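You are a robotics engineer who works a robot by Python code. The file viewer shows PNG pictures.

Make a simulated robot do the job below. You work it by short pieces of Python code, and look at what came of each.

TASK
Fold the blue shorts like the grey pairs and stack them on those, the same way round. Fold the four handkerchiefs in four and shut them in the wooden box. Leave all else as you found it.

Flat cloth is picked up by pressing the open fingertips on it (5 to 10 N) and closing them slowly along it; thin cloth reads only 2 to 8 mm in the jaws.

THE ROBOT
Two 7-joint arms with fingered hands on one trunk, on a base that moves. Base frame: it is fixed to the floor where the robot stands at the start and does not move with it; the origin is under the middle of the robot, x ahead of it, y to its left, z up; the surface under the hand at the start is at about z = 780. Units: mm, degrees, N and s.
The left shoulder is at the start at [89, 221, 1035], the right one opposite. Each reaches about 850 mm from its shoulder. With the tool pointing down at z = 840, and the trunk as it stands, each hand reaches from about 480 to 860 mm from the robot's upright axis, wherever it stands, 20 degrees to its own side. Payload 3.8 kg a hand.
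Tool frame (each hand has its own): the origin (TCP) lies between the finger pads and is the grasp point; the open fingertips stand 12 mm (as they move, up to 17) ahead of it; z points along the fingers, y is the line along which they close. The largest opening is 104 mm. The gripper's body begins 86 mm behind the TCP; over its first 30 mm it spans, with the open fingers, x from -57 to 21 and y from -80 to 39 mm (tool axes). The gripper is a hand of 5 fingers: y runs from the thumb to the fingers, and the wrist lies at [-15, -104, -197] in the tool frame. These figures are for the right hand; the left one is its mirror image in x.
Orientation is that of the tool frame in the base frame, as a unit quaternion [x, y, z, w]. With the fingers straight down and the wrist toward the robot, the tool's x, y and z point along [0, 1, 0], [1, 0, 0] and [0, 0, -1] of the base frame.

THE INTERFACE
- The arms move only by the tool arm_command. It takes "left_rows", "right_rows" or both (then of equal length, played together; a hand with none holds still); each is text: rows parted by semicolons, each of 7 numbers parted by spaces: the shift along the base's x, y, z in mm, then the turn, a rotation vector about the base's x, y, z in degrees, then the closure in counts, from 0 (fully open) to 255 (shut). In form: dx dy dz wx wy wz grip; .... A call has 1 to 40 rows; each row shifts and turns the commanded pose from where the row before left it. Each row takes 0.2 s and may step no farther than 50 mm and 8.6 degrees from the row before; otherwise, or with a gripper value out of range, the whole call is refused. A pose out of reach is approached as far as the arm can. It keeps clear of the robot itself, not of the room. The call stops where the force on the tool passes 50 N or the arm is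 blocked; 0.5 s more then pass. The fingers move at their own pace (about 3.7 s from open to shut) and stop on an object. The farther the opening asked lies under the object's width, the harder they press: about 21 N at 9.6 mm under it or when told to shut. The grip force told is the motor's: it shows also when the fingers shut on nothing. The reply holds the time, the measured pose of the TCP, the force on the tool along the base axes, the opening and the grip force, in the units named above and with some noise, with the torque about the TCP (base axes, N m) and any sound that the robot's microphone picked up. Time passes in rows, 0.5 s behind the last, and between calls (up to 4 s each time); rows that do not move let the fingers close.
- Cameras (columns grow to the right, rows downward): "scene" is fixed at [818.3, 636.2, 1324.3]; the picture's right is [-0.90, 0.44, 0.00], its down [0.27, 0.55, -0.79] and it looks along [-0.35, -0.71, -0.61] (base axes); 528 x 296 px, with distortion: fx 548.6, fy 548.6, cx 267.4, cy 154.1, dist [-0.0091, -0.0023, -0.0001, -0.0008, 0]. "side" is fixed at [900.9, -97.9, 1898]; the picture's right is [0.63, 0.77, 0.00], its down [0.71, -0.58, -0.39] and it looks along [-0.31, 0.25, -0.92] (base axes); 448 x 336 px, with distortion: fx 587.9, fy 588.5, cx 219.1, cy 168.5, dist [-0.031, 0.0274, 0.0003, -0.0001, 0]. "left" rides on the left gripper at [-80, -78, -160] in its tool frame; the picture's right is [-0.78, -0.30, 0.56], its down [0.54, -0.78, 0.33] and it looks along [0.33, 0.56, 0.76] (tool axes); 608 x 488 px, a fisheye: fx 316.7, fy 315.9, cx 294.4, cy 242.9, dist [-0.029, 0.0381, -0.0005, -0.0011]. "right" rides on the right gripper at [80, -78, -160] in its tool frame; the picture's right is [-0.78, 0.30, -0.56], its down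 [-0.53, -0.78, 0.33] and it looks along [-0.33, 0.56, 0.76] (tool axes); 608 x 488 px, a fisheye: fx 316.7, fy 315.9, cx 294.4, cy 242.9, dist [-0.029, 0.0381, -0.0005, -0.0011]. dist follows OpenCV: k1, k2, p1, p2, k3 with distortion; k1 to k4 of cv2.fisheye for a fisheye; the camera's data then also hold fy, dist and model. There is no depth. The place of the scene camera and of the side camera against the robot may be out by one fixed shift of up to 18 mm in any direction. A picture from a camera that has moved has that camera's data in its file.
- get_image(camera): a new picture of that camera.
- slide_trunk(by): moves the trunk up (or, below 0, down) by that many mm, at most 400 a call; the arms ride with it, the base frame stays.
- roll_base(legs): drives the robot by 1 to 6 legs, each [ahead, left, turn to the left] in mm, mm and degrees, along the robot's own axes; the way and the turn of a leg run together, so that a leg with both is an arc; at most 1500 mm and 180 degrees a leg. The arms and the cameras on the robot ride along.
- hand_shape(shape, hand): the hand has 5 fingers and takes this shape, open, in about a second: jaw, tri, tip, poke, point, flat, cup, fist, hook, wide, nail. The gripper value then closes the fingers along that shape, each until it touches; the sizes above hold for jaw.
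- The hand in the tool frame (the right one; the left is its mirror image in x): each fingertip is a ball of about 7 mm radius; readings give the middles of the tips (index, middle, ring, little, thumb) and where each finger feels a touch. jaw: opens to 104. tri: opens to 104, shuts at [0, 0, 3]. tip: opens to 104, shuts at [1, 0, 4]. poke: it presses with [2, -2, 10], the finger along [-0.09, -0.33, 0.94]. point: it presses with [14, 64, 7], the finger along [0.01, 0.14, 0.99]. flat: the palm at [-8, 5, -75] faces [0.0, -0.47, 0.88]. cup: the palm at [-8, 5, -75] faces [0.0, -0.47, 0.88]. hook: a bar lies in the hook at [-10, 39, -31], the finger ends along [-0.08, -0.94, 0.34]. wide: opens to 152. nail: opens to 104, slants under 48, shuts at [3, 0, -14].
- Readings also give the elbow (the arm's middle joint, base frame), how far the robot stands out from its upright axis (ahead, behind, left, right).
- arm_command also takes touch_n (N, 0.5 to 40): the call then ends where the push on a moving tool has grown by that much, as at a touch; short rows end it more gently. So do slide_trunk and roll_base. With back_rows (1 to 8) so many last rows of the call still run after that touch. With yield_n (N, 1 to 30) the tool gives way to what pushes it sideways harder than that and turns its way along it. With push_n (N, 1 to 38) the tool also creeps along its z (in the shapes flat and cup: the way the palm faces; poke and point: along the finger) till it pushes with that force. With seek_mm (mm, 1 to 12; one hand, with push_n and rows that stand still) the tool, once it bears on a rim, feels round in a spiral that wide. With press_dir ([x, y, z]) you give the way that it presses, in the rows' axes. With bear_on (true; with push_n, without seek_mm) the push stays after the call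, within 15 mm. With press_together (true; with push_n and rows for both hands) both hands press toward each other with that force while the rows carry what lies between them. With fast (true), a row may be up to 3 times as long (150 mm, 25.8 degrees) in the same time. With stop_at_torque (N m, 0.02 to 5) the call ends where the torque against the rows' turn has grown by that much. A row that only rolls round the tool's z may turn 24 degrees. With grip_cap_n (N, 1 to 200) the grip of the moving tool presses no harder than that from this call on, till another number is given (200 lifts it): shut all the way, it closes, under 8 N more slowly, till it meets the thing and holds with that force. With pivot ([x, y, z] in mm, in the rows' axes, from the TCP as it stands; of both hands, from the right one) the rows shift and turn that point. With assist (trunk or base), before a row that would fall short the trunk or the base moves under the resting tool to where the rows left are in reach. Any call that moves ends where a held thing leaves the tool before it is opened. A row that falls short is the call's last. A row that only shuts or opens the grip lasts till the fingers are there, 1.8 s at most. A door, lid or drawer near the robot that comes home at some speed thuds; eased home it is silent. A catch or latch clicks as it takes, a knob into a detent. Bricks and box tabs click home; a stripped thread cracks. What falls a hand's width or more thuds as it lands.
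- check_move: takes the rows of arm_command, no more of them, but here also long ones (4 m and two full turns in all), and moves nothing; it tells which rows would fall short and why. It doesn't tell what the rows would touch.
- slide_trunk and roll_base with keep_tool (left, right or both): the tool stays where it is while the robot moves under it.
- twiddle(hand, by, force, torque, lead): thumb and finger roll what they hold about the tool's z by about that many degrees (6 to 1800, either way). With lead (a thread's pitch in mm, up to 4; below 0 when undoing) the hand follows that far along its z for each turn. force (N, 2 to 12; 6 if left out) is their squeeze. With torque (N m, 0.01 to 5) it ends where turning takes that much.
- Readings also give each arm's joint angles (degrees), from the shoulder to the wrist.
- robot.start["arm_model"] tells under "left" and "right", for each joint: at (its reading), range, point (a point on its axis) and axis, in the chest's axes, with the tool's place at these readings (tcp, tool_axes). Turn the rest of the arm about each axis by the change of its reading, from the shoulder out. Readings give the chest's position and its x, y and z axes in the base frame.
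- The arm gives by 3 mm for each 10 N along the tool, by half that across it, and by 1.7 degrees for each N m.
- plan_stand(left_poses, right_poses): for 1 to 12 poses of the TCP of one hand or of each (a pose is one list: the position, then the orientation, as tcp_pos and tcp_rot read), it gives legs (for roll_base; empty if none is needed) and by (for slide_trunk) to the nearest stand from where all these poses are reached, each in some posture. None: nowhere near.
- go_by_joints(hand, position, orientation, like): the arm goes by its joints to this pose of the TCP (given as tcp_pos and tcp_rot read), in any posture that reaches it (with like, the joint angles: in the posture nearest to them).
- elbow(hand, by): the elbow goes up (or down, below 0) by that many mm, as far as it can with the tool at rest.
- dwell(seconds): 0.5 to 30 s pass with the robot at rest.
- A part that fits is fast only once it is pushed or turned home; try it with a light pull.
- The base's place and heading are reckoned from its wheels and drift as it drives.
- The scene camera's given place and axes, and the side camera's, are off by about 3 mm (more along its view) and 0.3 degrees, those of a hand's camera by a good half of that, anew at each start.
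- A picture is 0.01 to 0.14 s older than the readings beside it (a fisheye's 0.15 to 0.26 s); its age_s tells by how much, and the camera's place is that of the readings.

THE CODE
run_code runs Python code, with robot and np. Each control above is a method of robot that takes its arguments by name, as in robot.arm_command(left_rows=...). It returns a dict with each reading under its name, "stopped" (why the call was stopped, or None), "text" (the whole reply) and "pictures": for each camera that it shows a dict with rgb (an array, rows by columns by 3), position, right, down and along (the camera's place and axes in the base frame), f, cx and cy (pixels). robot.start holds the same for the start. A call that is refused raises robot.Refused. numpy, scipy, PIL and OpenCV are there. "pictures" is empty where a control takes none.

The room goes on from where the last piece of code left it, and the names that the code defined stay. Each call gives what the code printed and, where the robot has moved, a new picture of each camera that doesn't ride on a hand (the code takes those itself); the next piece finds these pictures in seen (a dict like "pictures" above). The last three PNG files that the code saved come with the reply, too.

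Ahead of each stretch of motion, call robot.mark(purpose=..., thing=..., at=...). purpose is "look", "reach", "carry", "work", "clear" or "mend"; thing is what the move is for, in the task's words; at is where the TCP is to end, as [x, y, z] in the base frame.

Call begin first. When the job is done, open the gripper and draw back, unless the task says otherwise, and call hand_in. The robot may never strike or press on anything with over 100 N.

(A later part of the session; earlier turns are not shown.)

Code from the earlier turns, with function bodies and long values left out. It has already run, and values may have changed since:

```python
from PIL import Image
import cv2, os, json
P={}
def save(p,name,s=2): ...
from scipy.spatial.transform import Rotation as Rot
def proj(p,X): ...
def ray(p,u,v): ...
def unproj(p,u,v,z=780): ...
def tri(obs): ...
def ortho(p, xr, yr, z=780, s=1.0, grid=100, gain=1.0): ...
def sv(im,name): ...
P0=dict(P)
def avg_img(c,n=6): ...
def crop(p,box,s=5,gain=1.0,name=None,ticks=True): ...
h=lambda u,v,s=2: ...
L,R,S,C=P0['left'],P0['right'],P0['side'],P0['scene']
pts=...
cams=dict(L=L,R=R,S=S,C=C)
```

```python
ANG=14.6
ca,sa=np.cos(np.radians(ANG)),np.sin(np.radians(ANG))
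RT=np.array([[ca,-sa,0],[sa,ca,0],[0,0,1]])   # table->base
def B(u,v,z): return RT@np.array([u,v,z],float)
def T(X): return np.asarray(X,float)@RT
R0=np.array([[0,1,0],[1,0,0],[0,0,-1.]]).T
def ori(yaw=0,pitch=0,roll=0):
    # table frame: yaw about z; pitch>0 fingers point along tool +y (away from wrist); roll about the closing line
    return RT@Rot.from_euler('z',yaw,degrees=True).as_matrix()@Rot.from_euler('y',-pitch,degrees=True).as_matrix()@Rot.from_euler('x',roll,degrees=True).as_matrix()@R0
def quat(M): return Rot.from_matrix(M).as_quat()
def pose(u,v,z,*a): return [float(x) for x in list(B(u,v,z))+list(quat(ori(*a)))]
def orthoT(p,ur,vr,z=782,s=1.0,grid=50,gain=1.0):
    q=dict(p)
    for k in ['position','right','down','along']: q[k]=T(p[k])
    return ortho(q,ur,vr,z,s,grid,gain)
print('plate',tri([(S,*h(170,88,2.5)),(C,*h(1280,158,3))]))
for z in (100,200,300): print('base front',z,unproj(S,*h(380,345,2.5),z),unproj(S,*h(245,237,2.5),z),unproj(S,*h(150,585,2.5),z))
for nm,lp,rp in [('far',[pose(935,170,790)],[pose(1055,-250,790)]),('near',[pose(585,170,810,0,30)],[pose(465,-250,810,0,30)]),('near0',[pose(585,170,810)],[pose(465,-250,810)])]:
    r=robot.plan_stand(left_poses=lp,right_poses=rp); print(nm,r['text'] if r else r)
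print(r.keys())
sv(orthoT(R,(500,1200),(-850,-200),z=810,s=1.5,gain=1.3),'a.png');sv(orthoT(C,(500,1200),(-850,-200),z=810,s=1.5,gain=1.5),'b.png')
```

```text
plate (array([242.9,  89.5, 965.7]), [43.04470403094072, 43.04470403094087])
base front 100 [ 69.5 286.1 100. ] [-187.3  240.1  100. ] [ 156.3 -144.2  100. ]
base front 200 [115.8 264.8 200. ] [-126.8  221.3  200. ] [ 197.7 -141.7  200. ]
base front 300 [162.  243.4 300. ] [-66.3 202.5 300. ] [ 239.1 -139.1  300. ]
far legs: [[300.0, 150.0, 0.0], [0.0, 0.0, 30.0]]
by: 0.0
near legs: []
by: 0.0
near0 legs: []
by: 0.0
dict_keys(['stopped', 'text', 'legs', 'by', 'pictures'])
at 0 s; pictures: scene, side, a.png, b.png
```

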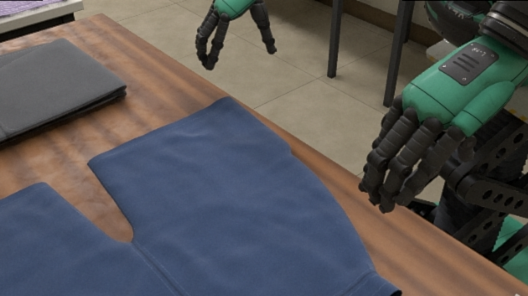

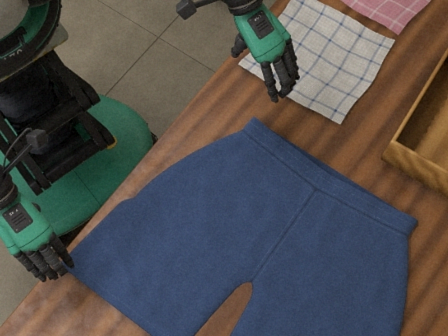

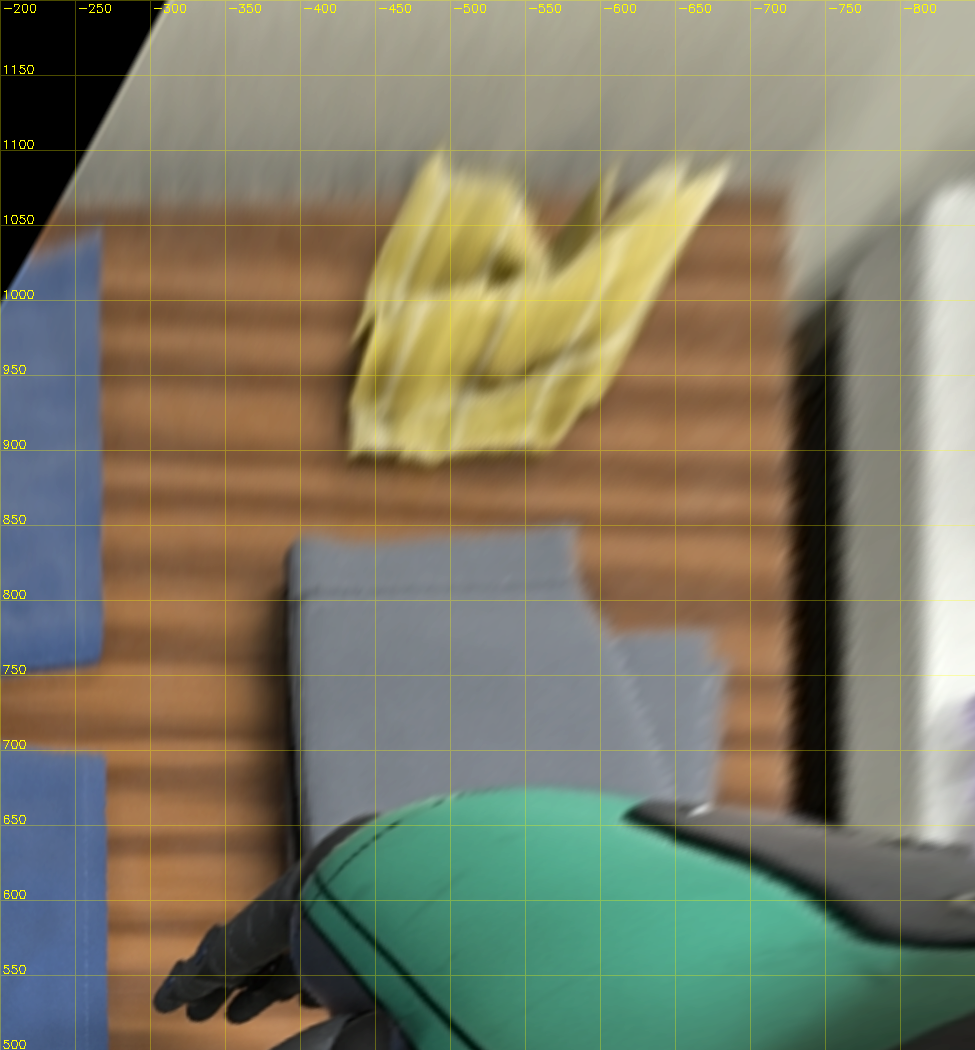

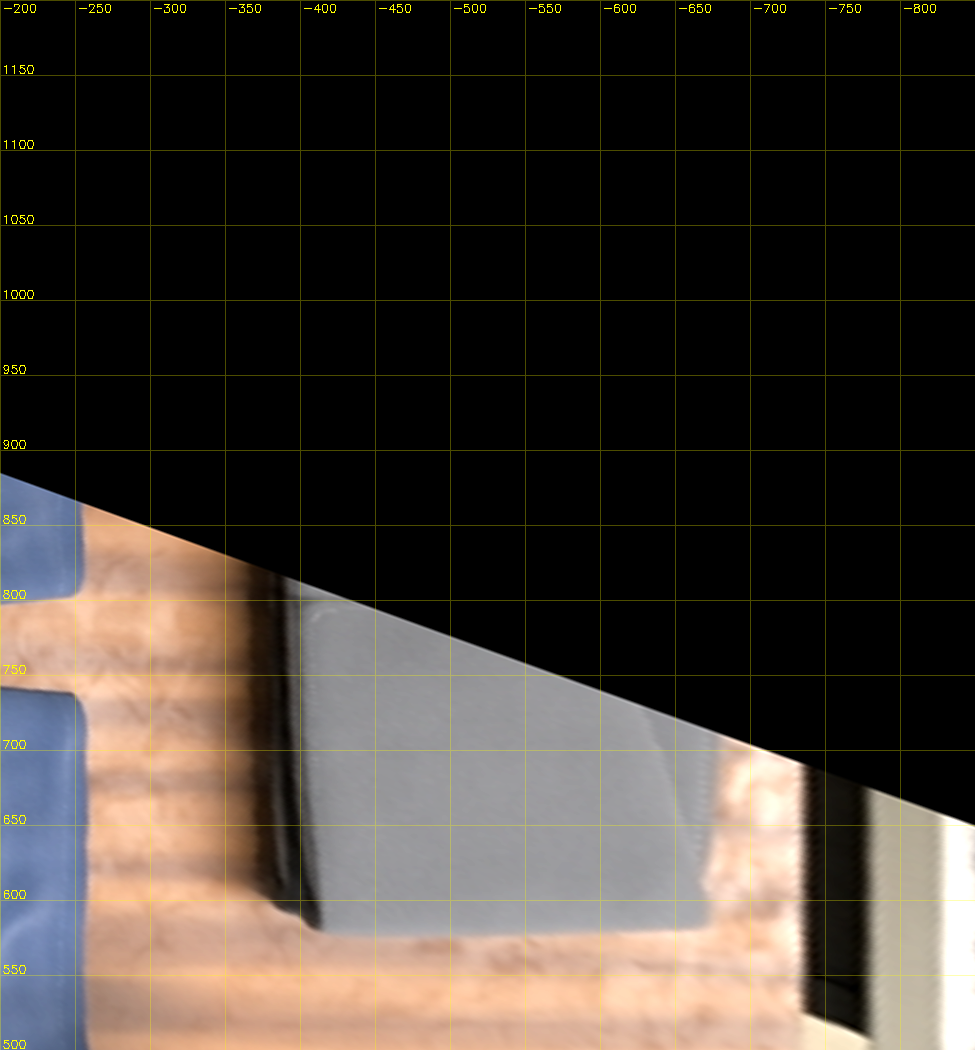

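```python
def overlay(p,box,s,gain,lines,name):
    im=crop(p,box,s,gain)
    for pts_,col,lab in lines:
        uv=(proj(p,np.array(pts_,float))-np.array(box[:2])+.5)*s
        cv2.polylines(im,[uv.astype(np.int32)],False,col,1)
        if lab: cv2.putText(im,lab,tuple(uv[0].astype(int)),0,0.45,col,1)
    sv(im,name)
ln=[]
for x,col in [(0,(255,0,0)),(100,(0,255,255)),(200,(255,0,255))]:
    ln.append(([[x,100,z] for z in range(300,1001,100)],col,None))
    for z in range(400,1001,100): ln.append(([[x,100,z],[x,-100,z]],col,f'{x},{z}'))
overlay(C,(380,0,528,296),4,2.2,ln,'a.png'); overlay(S,(0,0,180,260),4,2.2,ln,'b.png')
```

```text
at 0 s; pictures: a.png, b.png
```

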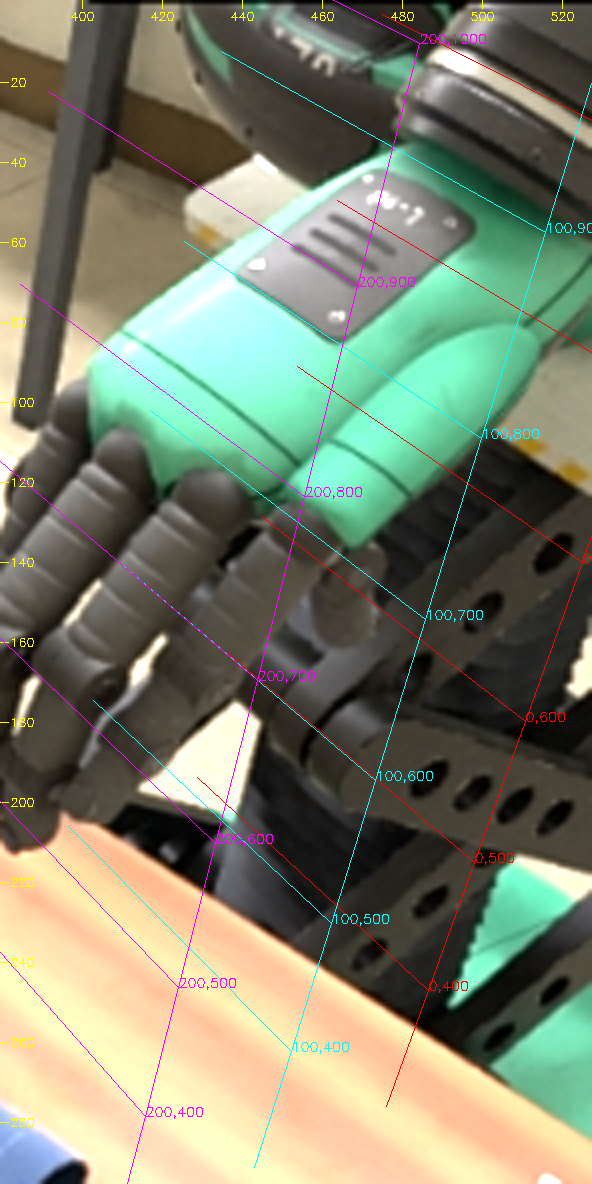

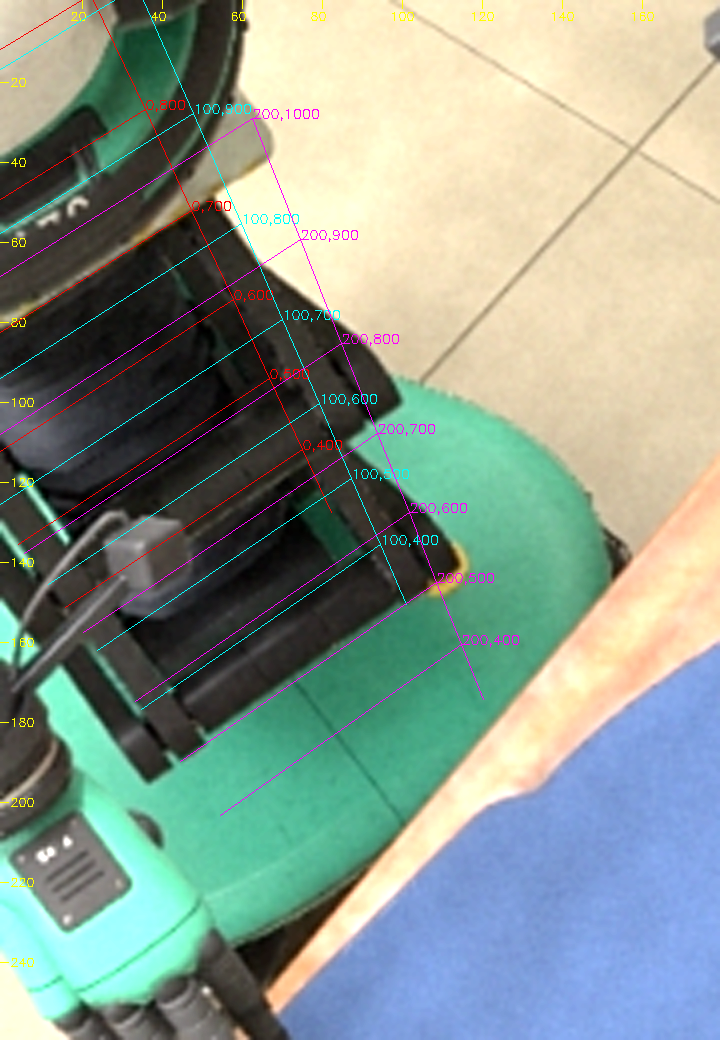

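```python
from scipy.interpolate import PchipInterpolator
from scipy.spatial.transform import Slerp
st=dict(robot.start)
GR={'left':0,'right':0}
def upd(r):
    for k,v in r.items():
        if k not in('pictures',): st[k]=v
    return r
def cur(hd): return T(st[hd+'_tcp_pos']), Rot.from_quat(st[hd+'_tcp_rot']).as_matrix()
def baseT():
    x,y,hh=st['robot x, y, heading']; q=T([x,y,0]); return q[0],q[1],hh-ANG
def fmt(rows): return '; '.join(' '.join(f'{x:.3f}' for x in r[:6])+f' {int(round(r[6]))}' for r in rows)
def chk(hd,poses,base=None):
    # poses: (u,v,z,yaw,pitch,roll) in the table frame, as if the base stood at base=(u,v,heading)
    bu,bv,bh=baseT(); p,M=cur(hd); rows=[]
    for q in poses:
        pp=np.array(q[:3],float); MM=ori(*q[3:])
        if base is not None:
            Z=Rot.from_euler('z',bh-base[2],degrees=True).as_matrix()
            pp=Z@(pp-[base[0],base[1],0])+[bu,bv,0]; MM=Z@MM
        rows.append(list(RT@(pp-p))+list(Rot.from_matrix(MM@M.T).as_rotvec(degrees=True))+[GR[hd]]); p,M=pp,MM
    return robot.check_move(**{hd+'_rows':fmt(rows)})['text']
for b in [(250,-35,0),(270,-35,0),(250,-35,8)]:
    print(b,chk('right',[(1050,-245,840),(1050,-245,786)],b))
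print(chk('left',[(930,175,840),(930,175,786)],(260,-35,0)))
for b in [0,40,80,120]:
  for pt in (0,30):
    print(b,pt,chk('right',[(700,-245,1000,0,pt),(500,-245,810,0,pt)],(b,-35,0)))
```

```text
(250, -35, 0) every row is in reach
right fingertips at the last pose, as now bent (base frame): [[858.0, -205.0, 783.0], [859.0, -222.0, 782.0], [859.0, -239.0, 786.0], [857.0, -254.0, 805.0], [741.0, -211.0, 784.0]]
(270, -35, 0) every row is in reach
right fingertips at the last pose, as now bent (base frame): [[838.0, -205.0, 783.0], [839.0, -222.0, 782.0], [839.0, -239.0, 786.0], [837.0, -254.0, 805.0], [721.0, -211.0, 784.0]]
(250, -35, 8) every row is in reach
right fingertips at the last pose, as now bent (base frame): [[822.0, -323.0, 783.0], [820.0, -340.0, 782.0], [818.0, -357.0, 786.0], [814.0, -371.0, 805.0], [705.0, -313.0, 784.0]]
every row is in reach
left fingertips at the last pose, as now bent (base frame): [[728.0, 203.0, 783.0], [729.0, 220.0, 782.0], [730.0, 236.0, 787.0], [727.0, 252.0, 806.0], [611.0, 209.0, 784.0]]
0 0 every row is in reach
right fingertips at the last pose, as now bent (base frame): [[558.0, -205.0, 807.0], [559.0, -222.0, 806.0], [559.0, -239.0, 810.0], [557.0, -254.0, 829.0], [441.0, -211.0, 808.0]]
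0 30 right hand would fall short: row 2 (row 2: joint 4 at its end (1 is at the shoulder); short by 11.0 mm and 0.0 degrees; the last pose is in reach with the trunk moved by 50.0 mm; with assist the robot looks for a place from which the rows are in reach)
right fingertips at the last pose, as now bent (base frame): [[552.0, -205.0, 837.0], [553.0, -222.0, 836.0], [551.0, -239.0, 840.0], [540.0, -254.0, 855.0], [450.0, -211.0, 779.0]]
40 0 every row is in reach
right fingertips at the last pose, as now bent (base frame): [[518.0, -205.0, 807.0], [519.0, -222.0, 806.0], [519.0, -239.0, 810.0], [517.0, -254.0, 829.0], [401.0, -211.0, 808.0]]
40 30 right hand would fall short: row 2 (row 2: joint 4 at its end (1 is at the shoulder); short by 88.0 mm and 0.0 degrees; the last pose is in reach with the trunk moved by 50.0 mm; with assist the robot looks for a place from which the rows are in reach)
right fingertips at the last pose, as now bent (base frame): [[512.0, -205.0, 837.0], [513.0, -222.0, 836.0], [511.0, -239.0, 840.0], [500.0, -254.0, 855.0], [410.0, -211.0, 779.0]]
80 0 right hand would fall short: row 2 (row 2: joint 4 at its end (1 is at the shoulder); short by 32.0 mm and 0.0 degrees; the last pose is in reach with the trunk moved by 50.0 mm; with assist the robot looks for a place from which the rows are in reach)
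right fingertips at the last pose, as now bent (base frame): [[478.0, -205.0, 807.0], [479.0, -222.0, 806.0], [479.0, -239.0, 810.0], [477.0, -254.0, 829.0], [361.0, -211.0, 808.0]]
80 30 right hand would fall short: row 2 (row 2: joint 4 at its end (1 is at the shoulder); short by 149.0 mm and 0.0 degrees; the last pose is in reach with the trunk moved by 100.0 mm; with assist the robot looks for a place from which the rows are in reach)
right fingertips at the last pose, as now bent (base frame): [[472.0, -205.0, 837.0], [473.0, -222.0, 836.0], [471.0, -239.0, 840.0], [460.0, -254.0, 855.0], [370.0, -211.0, 779.0]]
120 0 right hand would fall short: row 2 (row 2: joint 4 at its end (1 is at the shoulder); short by 85.0 mm and 0.0 degrees; the last pose is in reach with the trunk moved by 100.0 mm; with assist the robot looks for a place from which the rows are in reach)
right fingertips at the last pose, as now bent (base frame): [[438.0, -205.0, 807.0], [439.0, -222.0, 806.0], [439.0, -239.0, 810.0], [437.0, -254.0, 829.0], [321.0, -211.0, 808.0]]
120 30 right hand would fall short: row 2 (row 2: joint 4 at its end (1 is at the shoulder); short by 202.0 mm and 0.0 degrees; the last pose is in reach with the trunk moved by 100.0 mm; with assist the robot looks for a place from which the rows are in reach)
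right fingertips at the last pose, as now bent (base frame): [[432.0, -205.0, 837.0], [433.0, -222.0, 836.0], [431.0, -239.0, 840.0], [420.0, -254.0, 855.0], [330.0, -211.0, 779.0]]
at 0 s; pictures: scene, side
```

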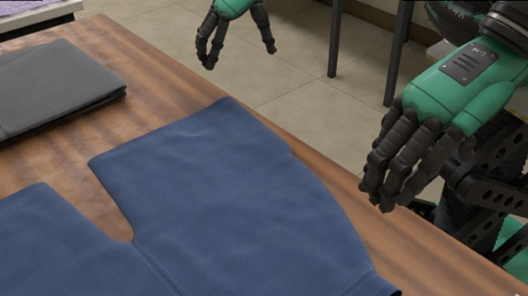

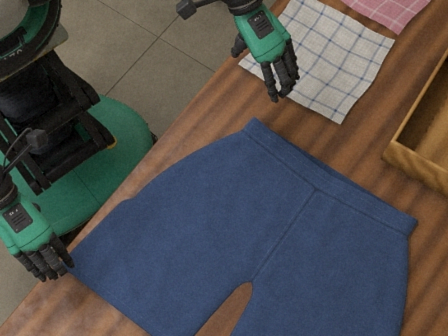

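```python
def brief():
    s=[]
    for hd in('left','right'):
        p,M=cur(hd); s.append(f"{hd[0]}: p{p} F{T(st[hd+'_wrist_force'])} w{st[hd+'_width']} gf{st[hd+'_gripper_force']}")
    print(f"t{st['t']} base{np.array(baseT())}",' | '.join(s),'STOP:' if st['stopped'] else '',st['stopped'] or '')
def leg_to(u,v,hh,frm=None):
    bu,bv,bh=frm or baseT(); th=hh-bh
    d=Rot.from_euler('z',-(bh+th/2),degrees=True).apply([u-bu,v-bv,0]); t=np.radians(th)/2
    k=t/np.sin(t) if abs(t)>1e-6 else 1
    return [float(d[0]*k),float(d[1]*k),float(th)]
def drive(u,v,hh=0,**kw):
    r=upd(robot.roll_base(legs=[leg_to(u,v,hh)],**kw)); brief(); return r
def mark(purpose,thing,p): robot.mark(purpose=purpose,thing=thing,at=[float(x) for x in B(*p[:3])])
mark('reach','blue shorts',(1045,-245,830))
r=drive(255,-35,0)
print(r['text'])
Lp=avg_img('left',3);Rp=avg_img('right',3)
save(Lp,'l.png');save(Rp,'r.png')
sv(np.vstack([orthoT(Lp,(400,1200),(-750,850),s=0.8,grid=100),orthoT(Rp,(400,1200),(-750,850),s=0.8,grid=100)]),'o.png')
```

```text
t2.8 base[252.1 -31.4   0.8] l: p[745.  293.9 974.1] F[0.4 0.4 0.2] w103.7 gf0.2 | r: p[ 736.6 -175.7  875.7] F[-0.2  0.1  0.3] w103.7 gf0.0  
t: 2.8
left_tcp_pos: [646.9, 472.2, 974.1]
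left_tcp_rot: [0.604, 0.797, 0.002, -0.001]
left_wrist_force: [0.3, 0.5, 0.2]
left_wrist_torque: [-0.07, 0.05, -0.04]
left_width: 103.7
left_gripper_force: 0.2
left_shape: jaw
left_fingertips: [[-6.2, 58.1, 2.5], [11.8, 58.7, 4.3], [27.2, 59.8, 0.0], [42.9, 56.8, -19.1], [0.2, -59.0, 1.7]]
left_joint angles: [57.9, 70.7, -10.1, 122.5, 70.5, -96.3, 34.2]
left_elbow: [294.0, 555.0, 979.0]
right_tcp_pos: [757.1, 15.6, 875.7]
right_tcp_rot: [0.605, 0.796, 0.002, 0.002]
right_wrist_force: [-0.2, 0.0, 0.3]
right_wrist_torque: [-0.01, 0.0, -0.01]
right_width: 103.7
right_gripper_force: 0.0
right_shape: jaw
right_fingertips: [[6.9, 58.1, 2.2], [-10.9, 58.8, 4.3], [-27.3, 59.0, 0.0], [-42.9, 56.6, -18.6], [-0.2, -59.4, 1.9]]
right_joint angles: [72.3, 53.5, -47.6, 134.4, 49.5, -98.2, 62.1]
right_elbow: [619.0, -327.9, 945.3]
trunk travel left (down, up): [-127.0, 329.0]
robot x, y, heading: [251.9, 33.2, 15.4]
stands out: [570.0, 390.0, 570.0, 520.0]
chest position: [300.9, 44.1, 1046.1]
chest axes: [[0.9267, 0.253, -0.278], [-0.2633, 0.9647, 0.0001], [0.2683, 0.0731, 0.9606]]
at 3 s; pictures: scene, side, l.png, r.png, o.png
```

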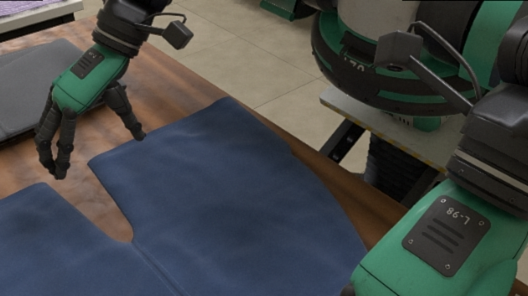

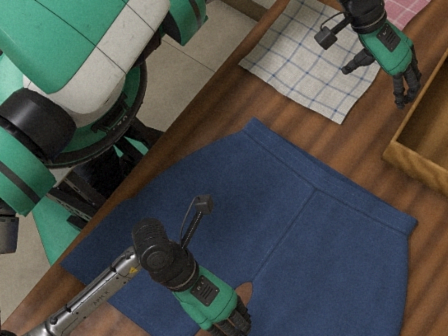

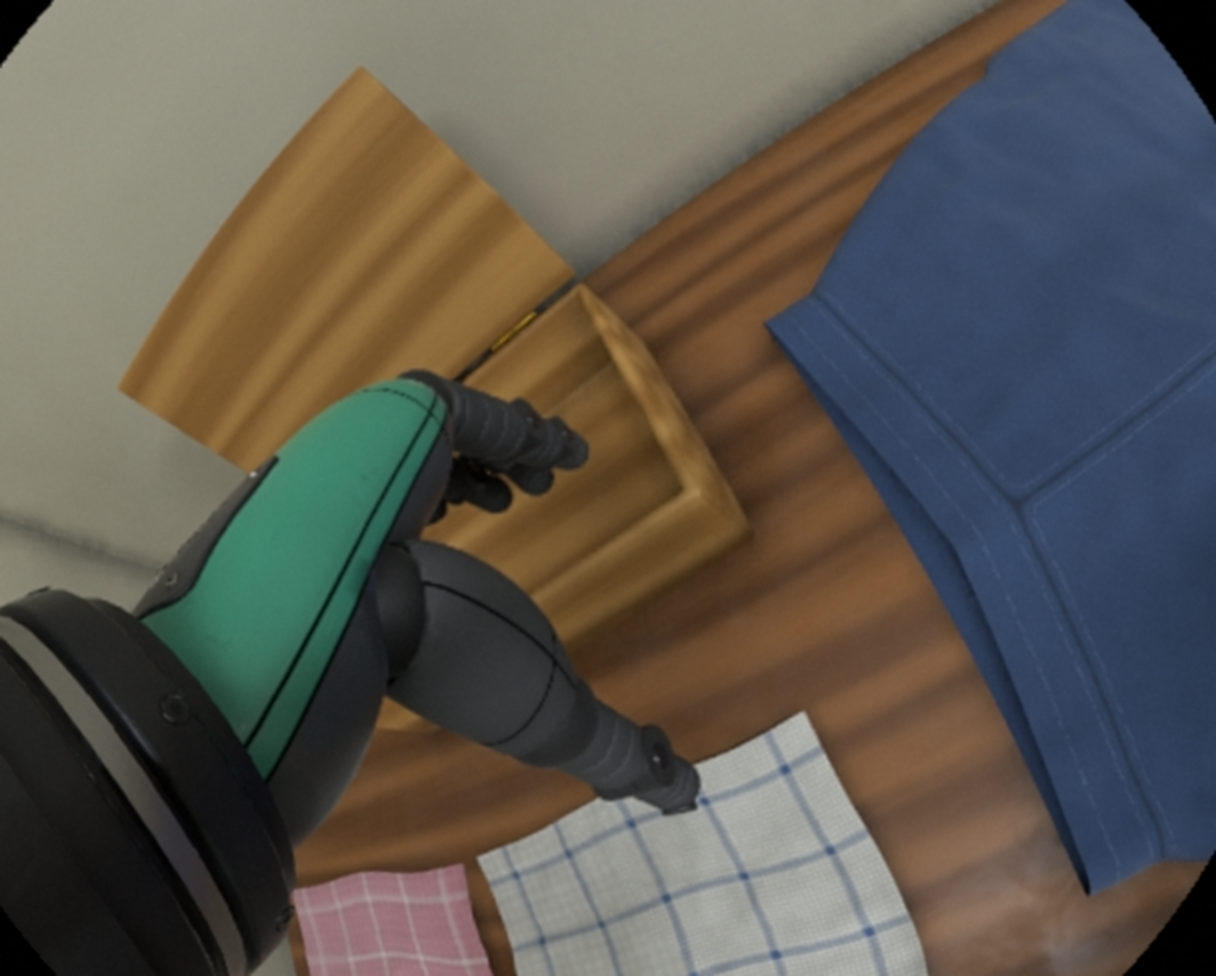

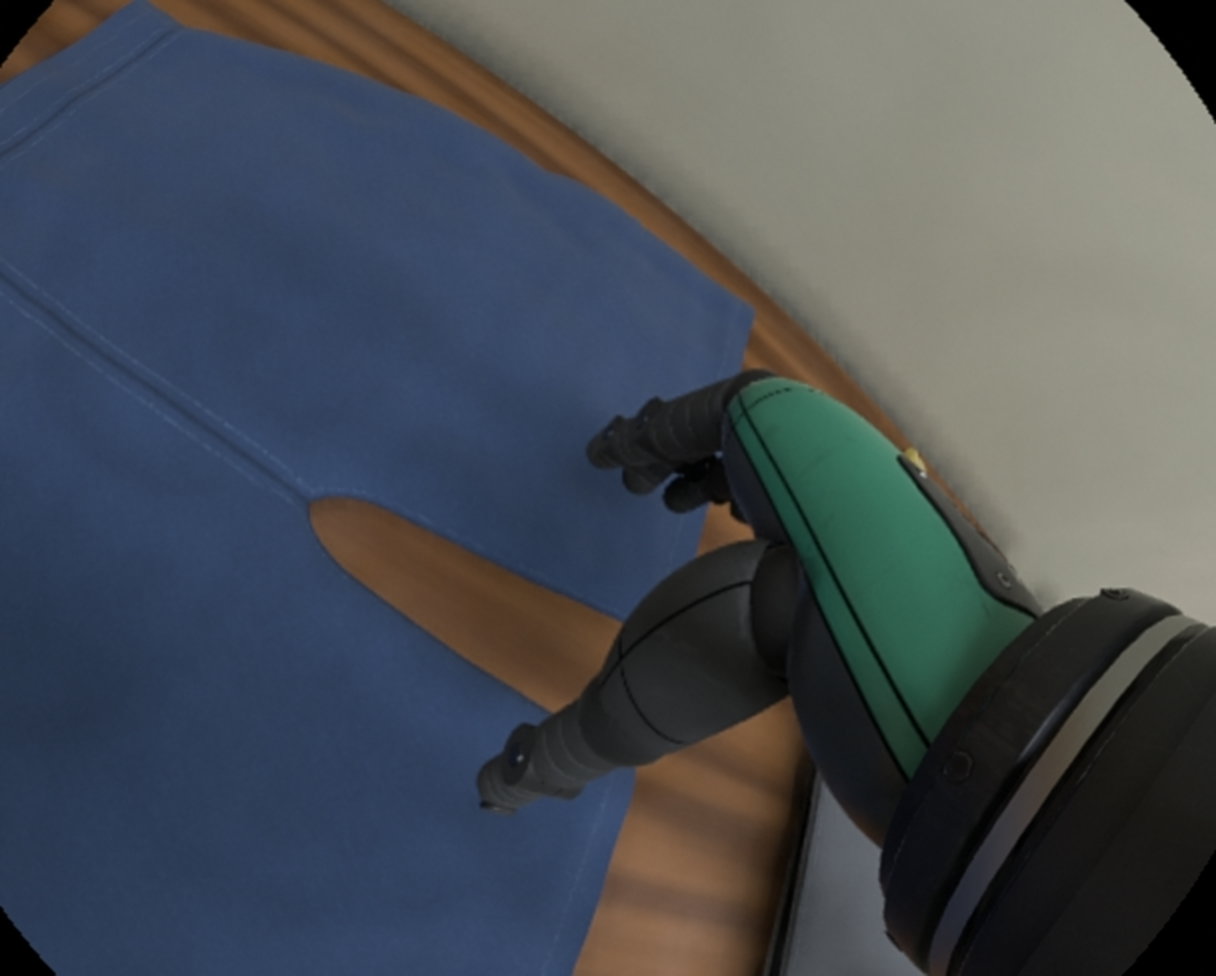

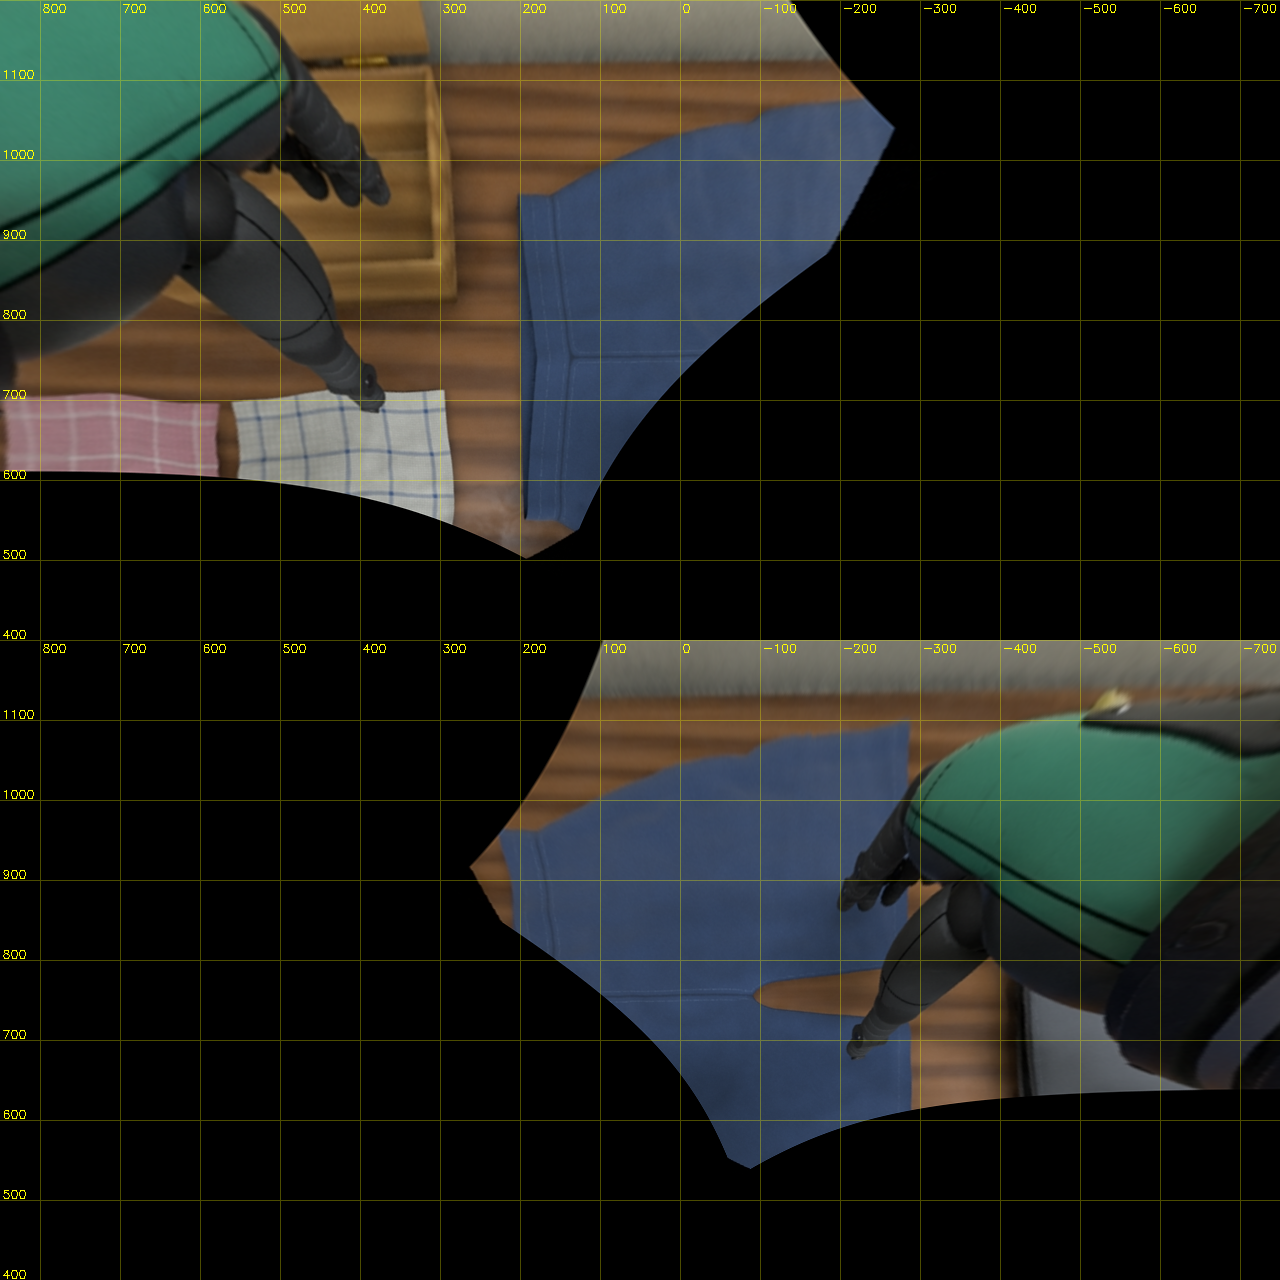

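```python
def G(w): return float(np.clip(255*(1-w/104),0,255))
def build(hd,wps,ts):
    # wps: list of (u,v,z,yaw,pitch,roll,grip); ts: row number at which each is reached
    p,M=cur(hd)
    if hd in CMD and np.linalg.norm(CMD[hd][0]-p)<0: p,M=CMD[hd]
    tt=np.array([0]+list(ts),float)
    Ps=np.array([p]+[w[:3] for w in wps],float)
    Rs=Rot.from_matrix(np.array([M]+[ori(*w[3:6]) for w in wps]))
    gs=np.array([GR[hd]]+[w[6] for w in wps],float)
    k=np.arange(0,int(ts[-1])+1)
    if len(wps)==1:
        s=k/k[-1]; s=0.5*s+0.5*(3*s*s-2*s**3); PP=Ps[0]+np.outer(s,Ps[1]-Ps[0]); RR=Slerp([0,1],Rs)(np.clip(s,0,1))
    else:
        PP=PchipInterpolator(tt,Ps)(k); RR=Slerp(tt,Rs)(k)
    gg=np.interp(k,tt,gs)
    rows=[list(RT@(PP[i+1]-PP[i]))+list((RR[i+1]*RR[i].inv()).as_rotvec(degrees=True))+[gg[i+1]] for i in range(len(k)-1)]
    return rows
CMD={}
def go(L=None,R=None,ts=None,dry=False,quiet=False,**kw):
    a={};rw={}
    if np.isscalar(ts): ts=[ts]
    for hd,w in(('left',L),('right',R)):
        if w is None: continue
        if np.isscalar(w[0]): w=[w]
        rw[hd]=build(hd,w,ts); a[hd+'_rows']=fmt(rw[hd])
        m=np.array(rw[hd]); ms,mr=np.linalg.norm(m[:,:3],axis=1).max(),np.linalg.norm(m[:,3:6],axis=1).max()
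        if dry or ms>50 or mr>8.6: print(hd,'max step',round(ms,1),round(mr,1))
    c=robot.check_move(**a)['text']
    if dry: print('\n'.join(l for l in c.split('\n') if 'fingertips' not in l)); return
    if 'every row is in reach' not in c and 'assist' not in kw and not kw.pop('force',False):
        raise RuntimeError(c)
    kw.pop('force',None)
    r=upd(robot.arm_command(**a,**kw))
    for hd in rw: GR[hd]=rw[hd][-1][6]
    if not quiet: brief()
    return r
def tips(hd):
    p,M=cur(hd); return p+(np.array(st[hd+'_fingertips'])@M.T)@RT
def view(hd,ur,vr,z=786,s=3,gain=1.3,n=3):
    p=avg_img(hd,n); im=orthoT(p,ur,vr,z,s,grid=20 if s>=2.5 else 50,gain=gain)
    if hd in('left','right'):
        for t in tips(hd): cv2.circle(im,(int((vr[1]-t[1])*s),int((ur[1]-t[0])*s)),int(7*s),(255,0,0),1)
    return p,im
L1,R1=Lp,Rp
mark('reach','blue shorts',(1045,-245,830))
g=G(52)
go(L=[(840,205,925,0,0,0,g*.6),(922,172,828,0,0,0,g)],R=[(920,-220,865,0,0,0,g*.6),(1045,-243,828,0,0,0,g)],ts=[6,12])
print(st['left_fingertips'],st['right_fingertips'])
Lp,a=view('left',(820,1040),(60,280));Rp,b=view('right',(930,1150),(-340,-120))
sv(np.hstack([a,b]),'o.png');save(Lp,'l.png');save(Rp,'r.png')
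```

```text
t6.7 base[252.2 -31.4   0.8] l: p[922.5 171.7 827.8] F[0.3 0.2 0.7] w51.0 gf0.0 | r: p[1045.2 -242.6  828.7] F[0.  0.  0.1] w51.6 gf0.0  
[[-5.9, 33.0, 4.2], [11.6, 32.6, 4.3], [26.3, 32.9, 0.0], [42.7, 35.0, -11.9], [0.8, -34.4, 3.4]] [[6.0, 32.7, 3.5], [-10.9, 32.5, 3.6], [-27.5, 33.9, 0.1], [-42.4, 35.8, -12.3], [-0.5, -34.4, 2.4]]
at 7 s; pictures: scene, side, o.png, l.png, r.png
```

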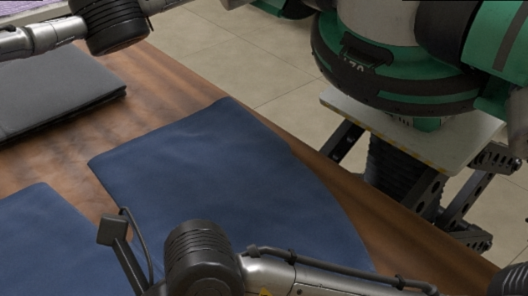

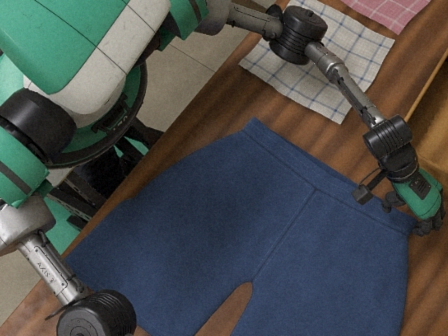

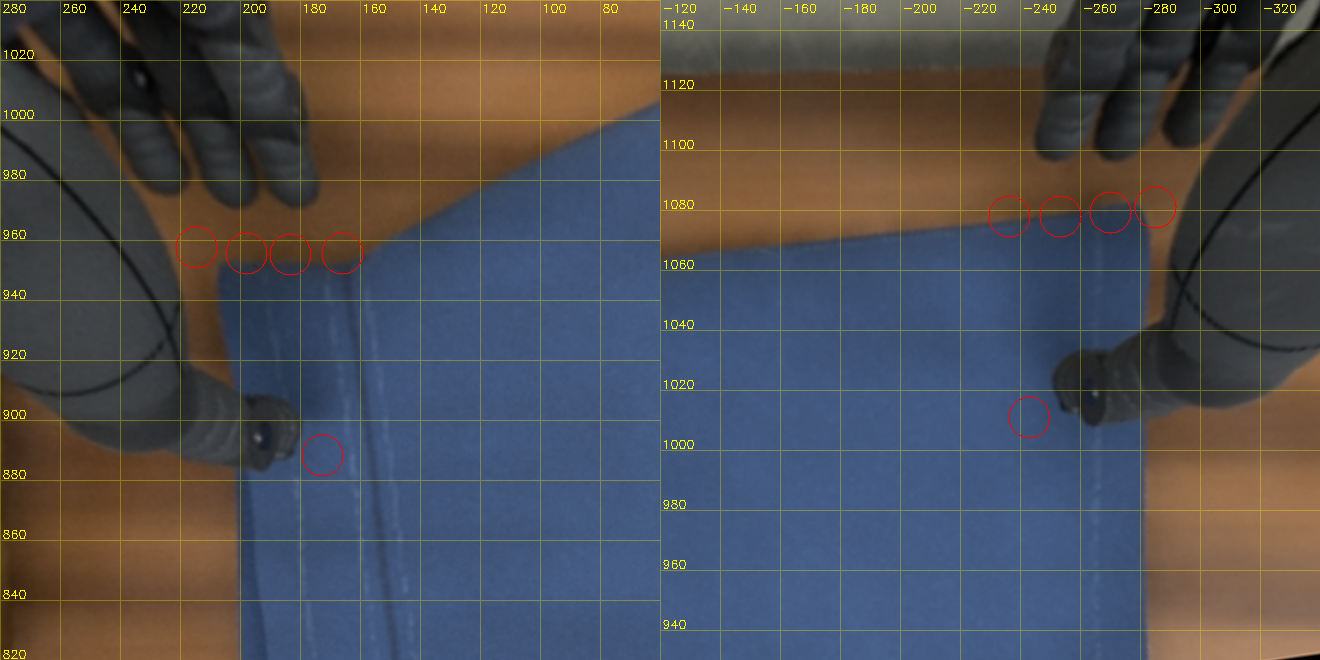

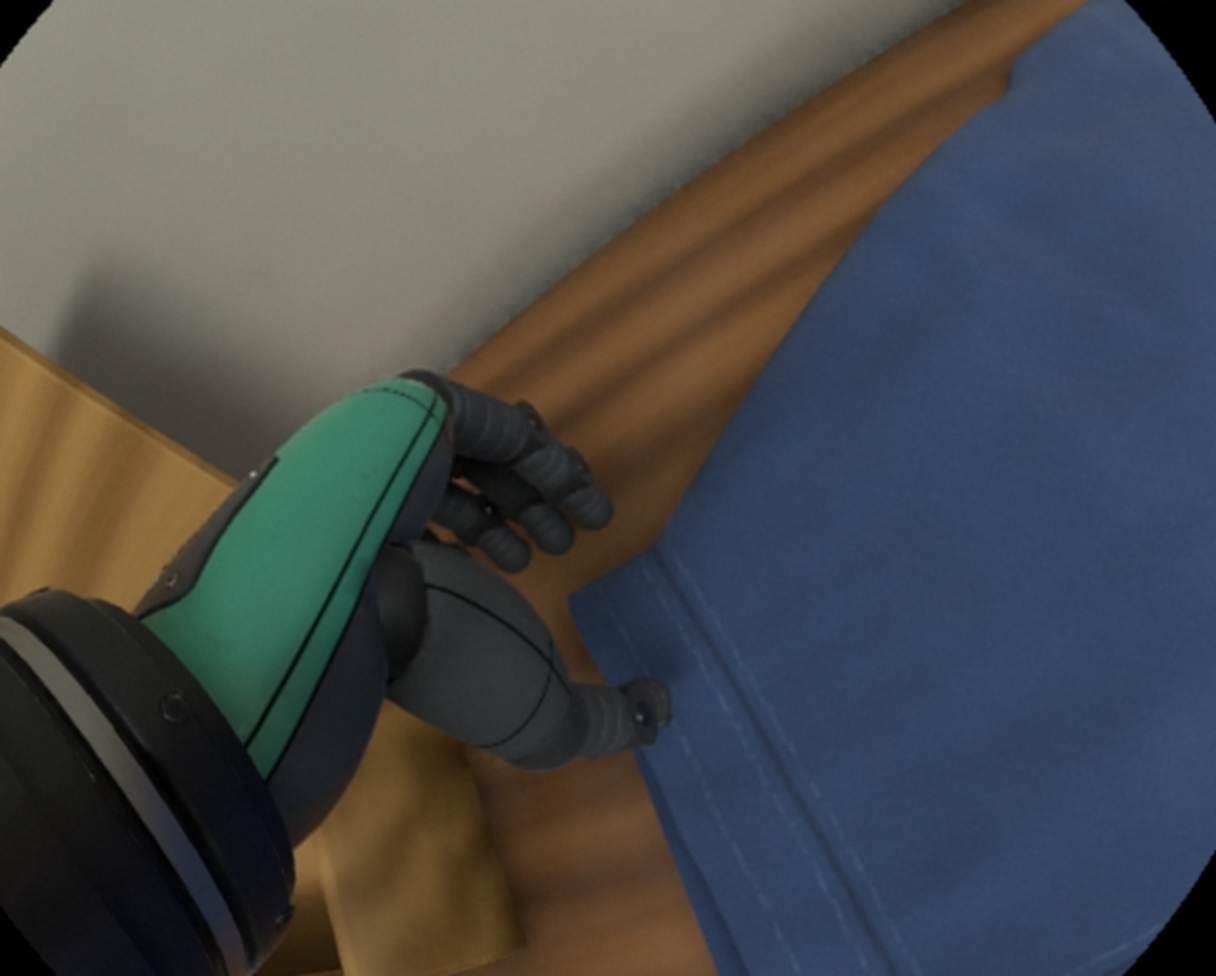

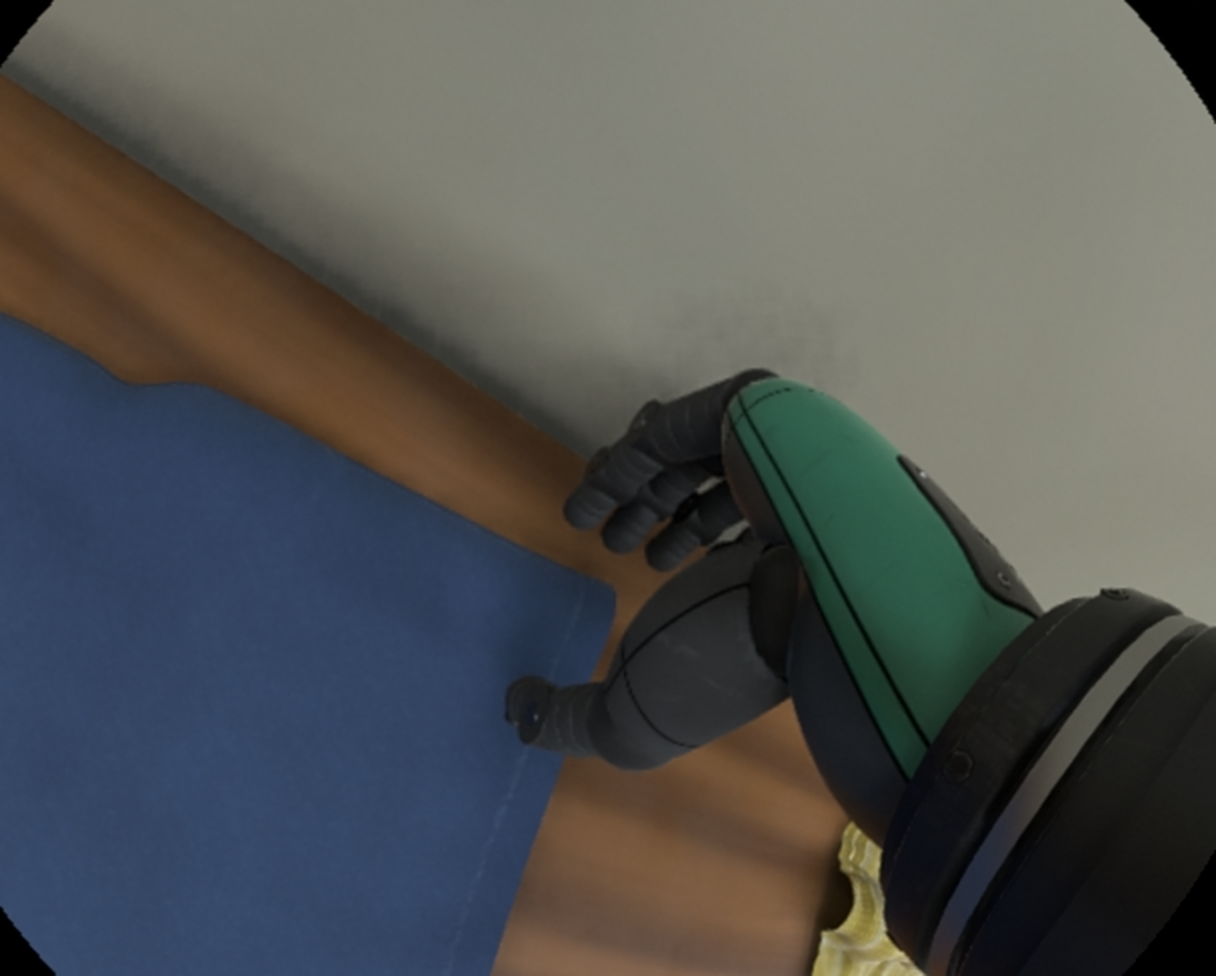

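```python
def rawrows(hd,steps):
    return fmt([list(RT@np.array(s[:3],float))+[0,0,0,s[3]] for s in steps])
def raw(L=None,R=None,quiet=False,**kw):
    a={}
    for hd,s in(('left',L),('right',R)):
        if s is not None: a[hd+'_rows']=rawrows(hd,s)
    r=upd(robot.arm_command(**a,**kw))
    for hd,s in(('left',L),('right',R)):
        if s is not None: GR[hd]=s[-1][3]
    if not quiet: brief()
    return r
mark('reach','blue shorts',(1047,-245,793))
go(L=(925,173,802,0,0,0,g),R=(1048,-246,802,0,0,0,g),ts=3)
r=raw(L=[(0,0,0,g)]*5,R=[(0,0,0,g)]*5,push_n=7)
print(r['text'])
Lp=avg_img('left',2);Rp=avg_img('right',2)
sv(np.hstack([crop(Lp,(200,180,420,420),3,1.6),crop(Rp,(188,180,408,420),3,1.6)]),'o.png')
```

```text
t7.7 base[252.2 -31.4   0.8] l: p[925.2 173.6 803. ] F[0.6 0.4 0. ] w51.0 gf0.0 | r: p[1048.  -246.1  801.2] F[0.1 0.2 0.1] w51.6 gf0.1  
t8.9 base[252.2 -31.4   0.8] l: p[923.9 173.  794.6] F[ 0.5 -0.   6.4] w51.0 gf0.0 | r: p[1047.3 -246.   796.7] F[0.7 0.2 6. ] w51.3 gf0.1  
t: 8.9
left_tcp_pos: [850.5, 400.3, 794.6]
left_tcp_rot: [0.612, 0.791, 0.001, -0.001]
left_wrist_force: [0.5, 0.1, 6.4]
left_mean force: [0.45, 0.26, 1.89]
left_wrist_torque: [-0.04, 0.25, 0.0]
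left_width: 51.0
left_gripper_force: 0.0
left_shape: jaw
left_fingertips: [[-5.9, 33.0, 4.2], [11.6, 32.6, 4.3], [26.3, 32.9, 0.0], [42.7, 35.0, -11.9], [0.0, -32.9, 2.8]]
left_joint angles: [68.1, 35.6, -42.6, 89.1, 37.3, -78.1, 32.9]
left_elbow: [441.9, 471.0, 899.0]
right_tcp_pos: [1075.5, 25.9, 796.7]
right_tcp_rot: [0.612, 0.791, -0.001, -0.002]
right_wrist_force: [0.6, 0.4, 6.0]
right_mean force: [0.26, 0.19, 3.08]
right_wrist_torque: [-0.06, 0.2, -0.02]
right_width: 51.3
right_gripper_force: 0.1
right_shape: jaw
right_fingertips: [[6.0, 32.7, 3.5], [-10.9, 32.5, 3.6], [-27.5, 33.9, 0.1], [-42.4, 35.8, -12.3], [0.0, -33.0, 3.1]]
right_joint angles: [89.2, 18.5, -51.7, 40.5, 44.7, -61.7, 16.7]
right_elbow: [682.9, -154.0, 969.0]
left joints allow a turn about the tool's z of: [90.0, -110.0]
right joints allow a turn about the tool's z of: [40.0, -20.0]
trunk travel left (down, up): [-127.0, 329.0]
robot x, y, heading: [252.0, 33.2, 15.4]
stands out: [860.0, 390.0, 460.0, 370.0]
chest position: [300.2, 43.6, 1045.9]
chest axes: [[0.9268, 0.253, -0.2774], [-0.2634, 0.9647, 0.0001], [0.2676, 0.073, 0.9608]]
at 9 s; pictures: scene, side, o.png
```

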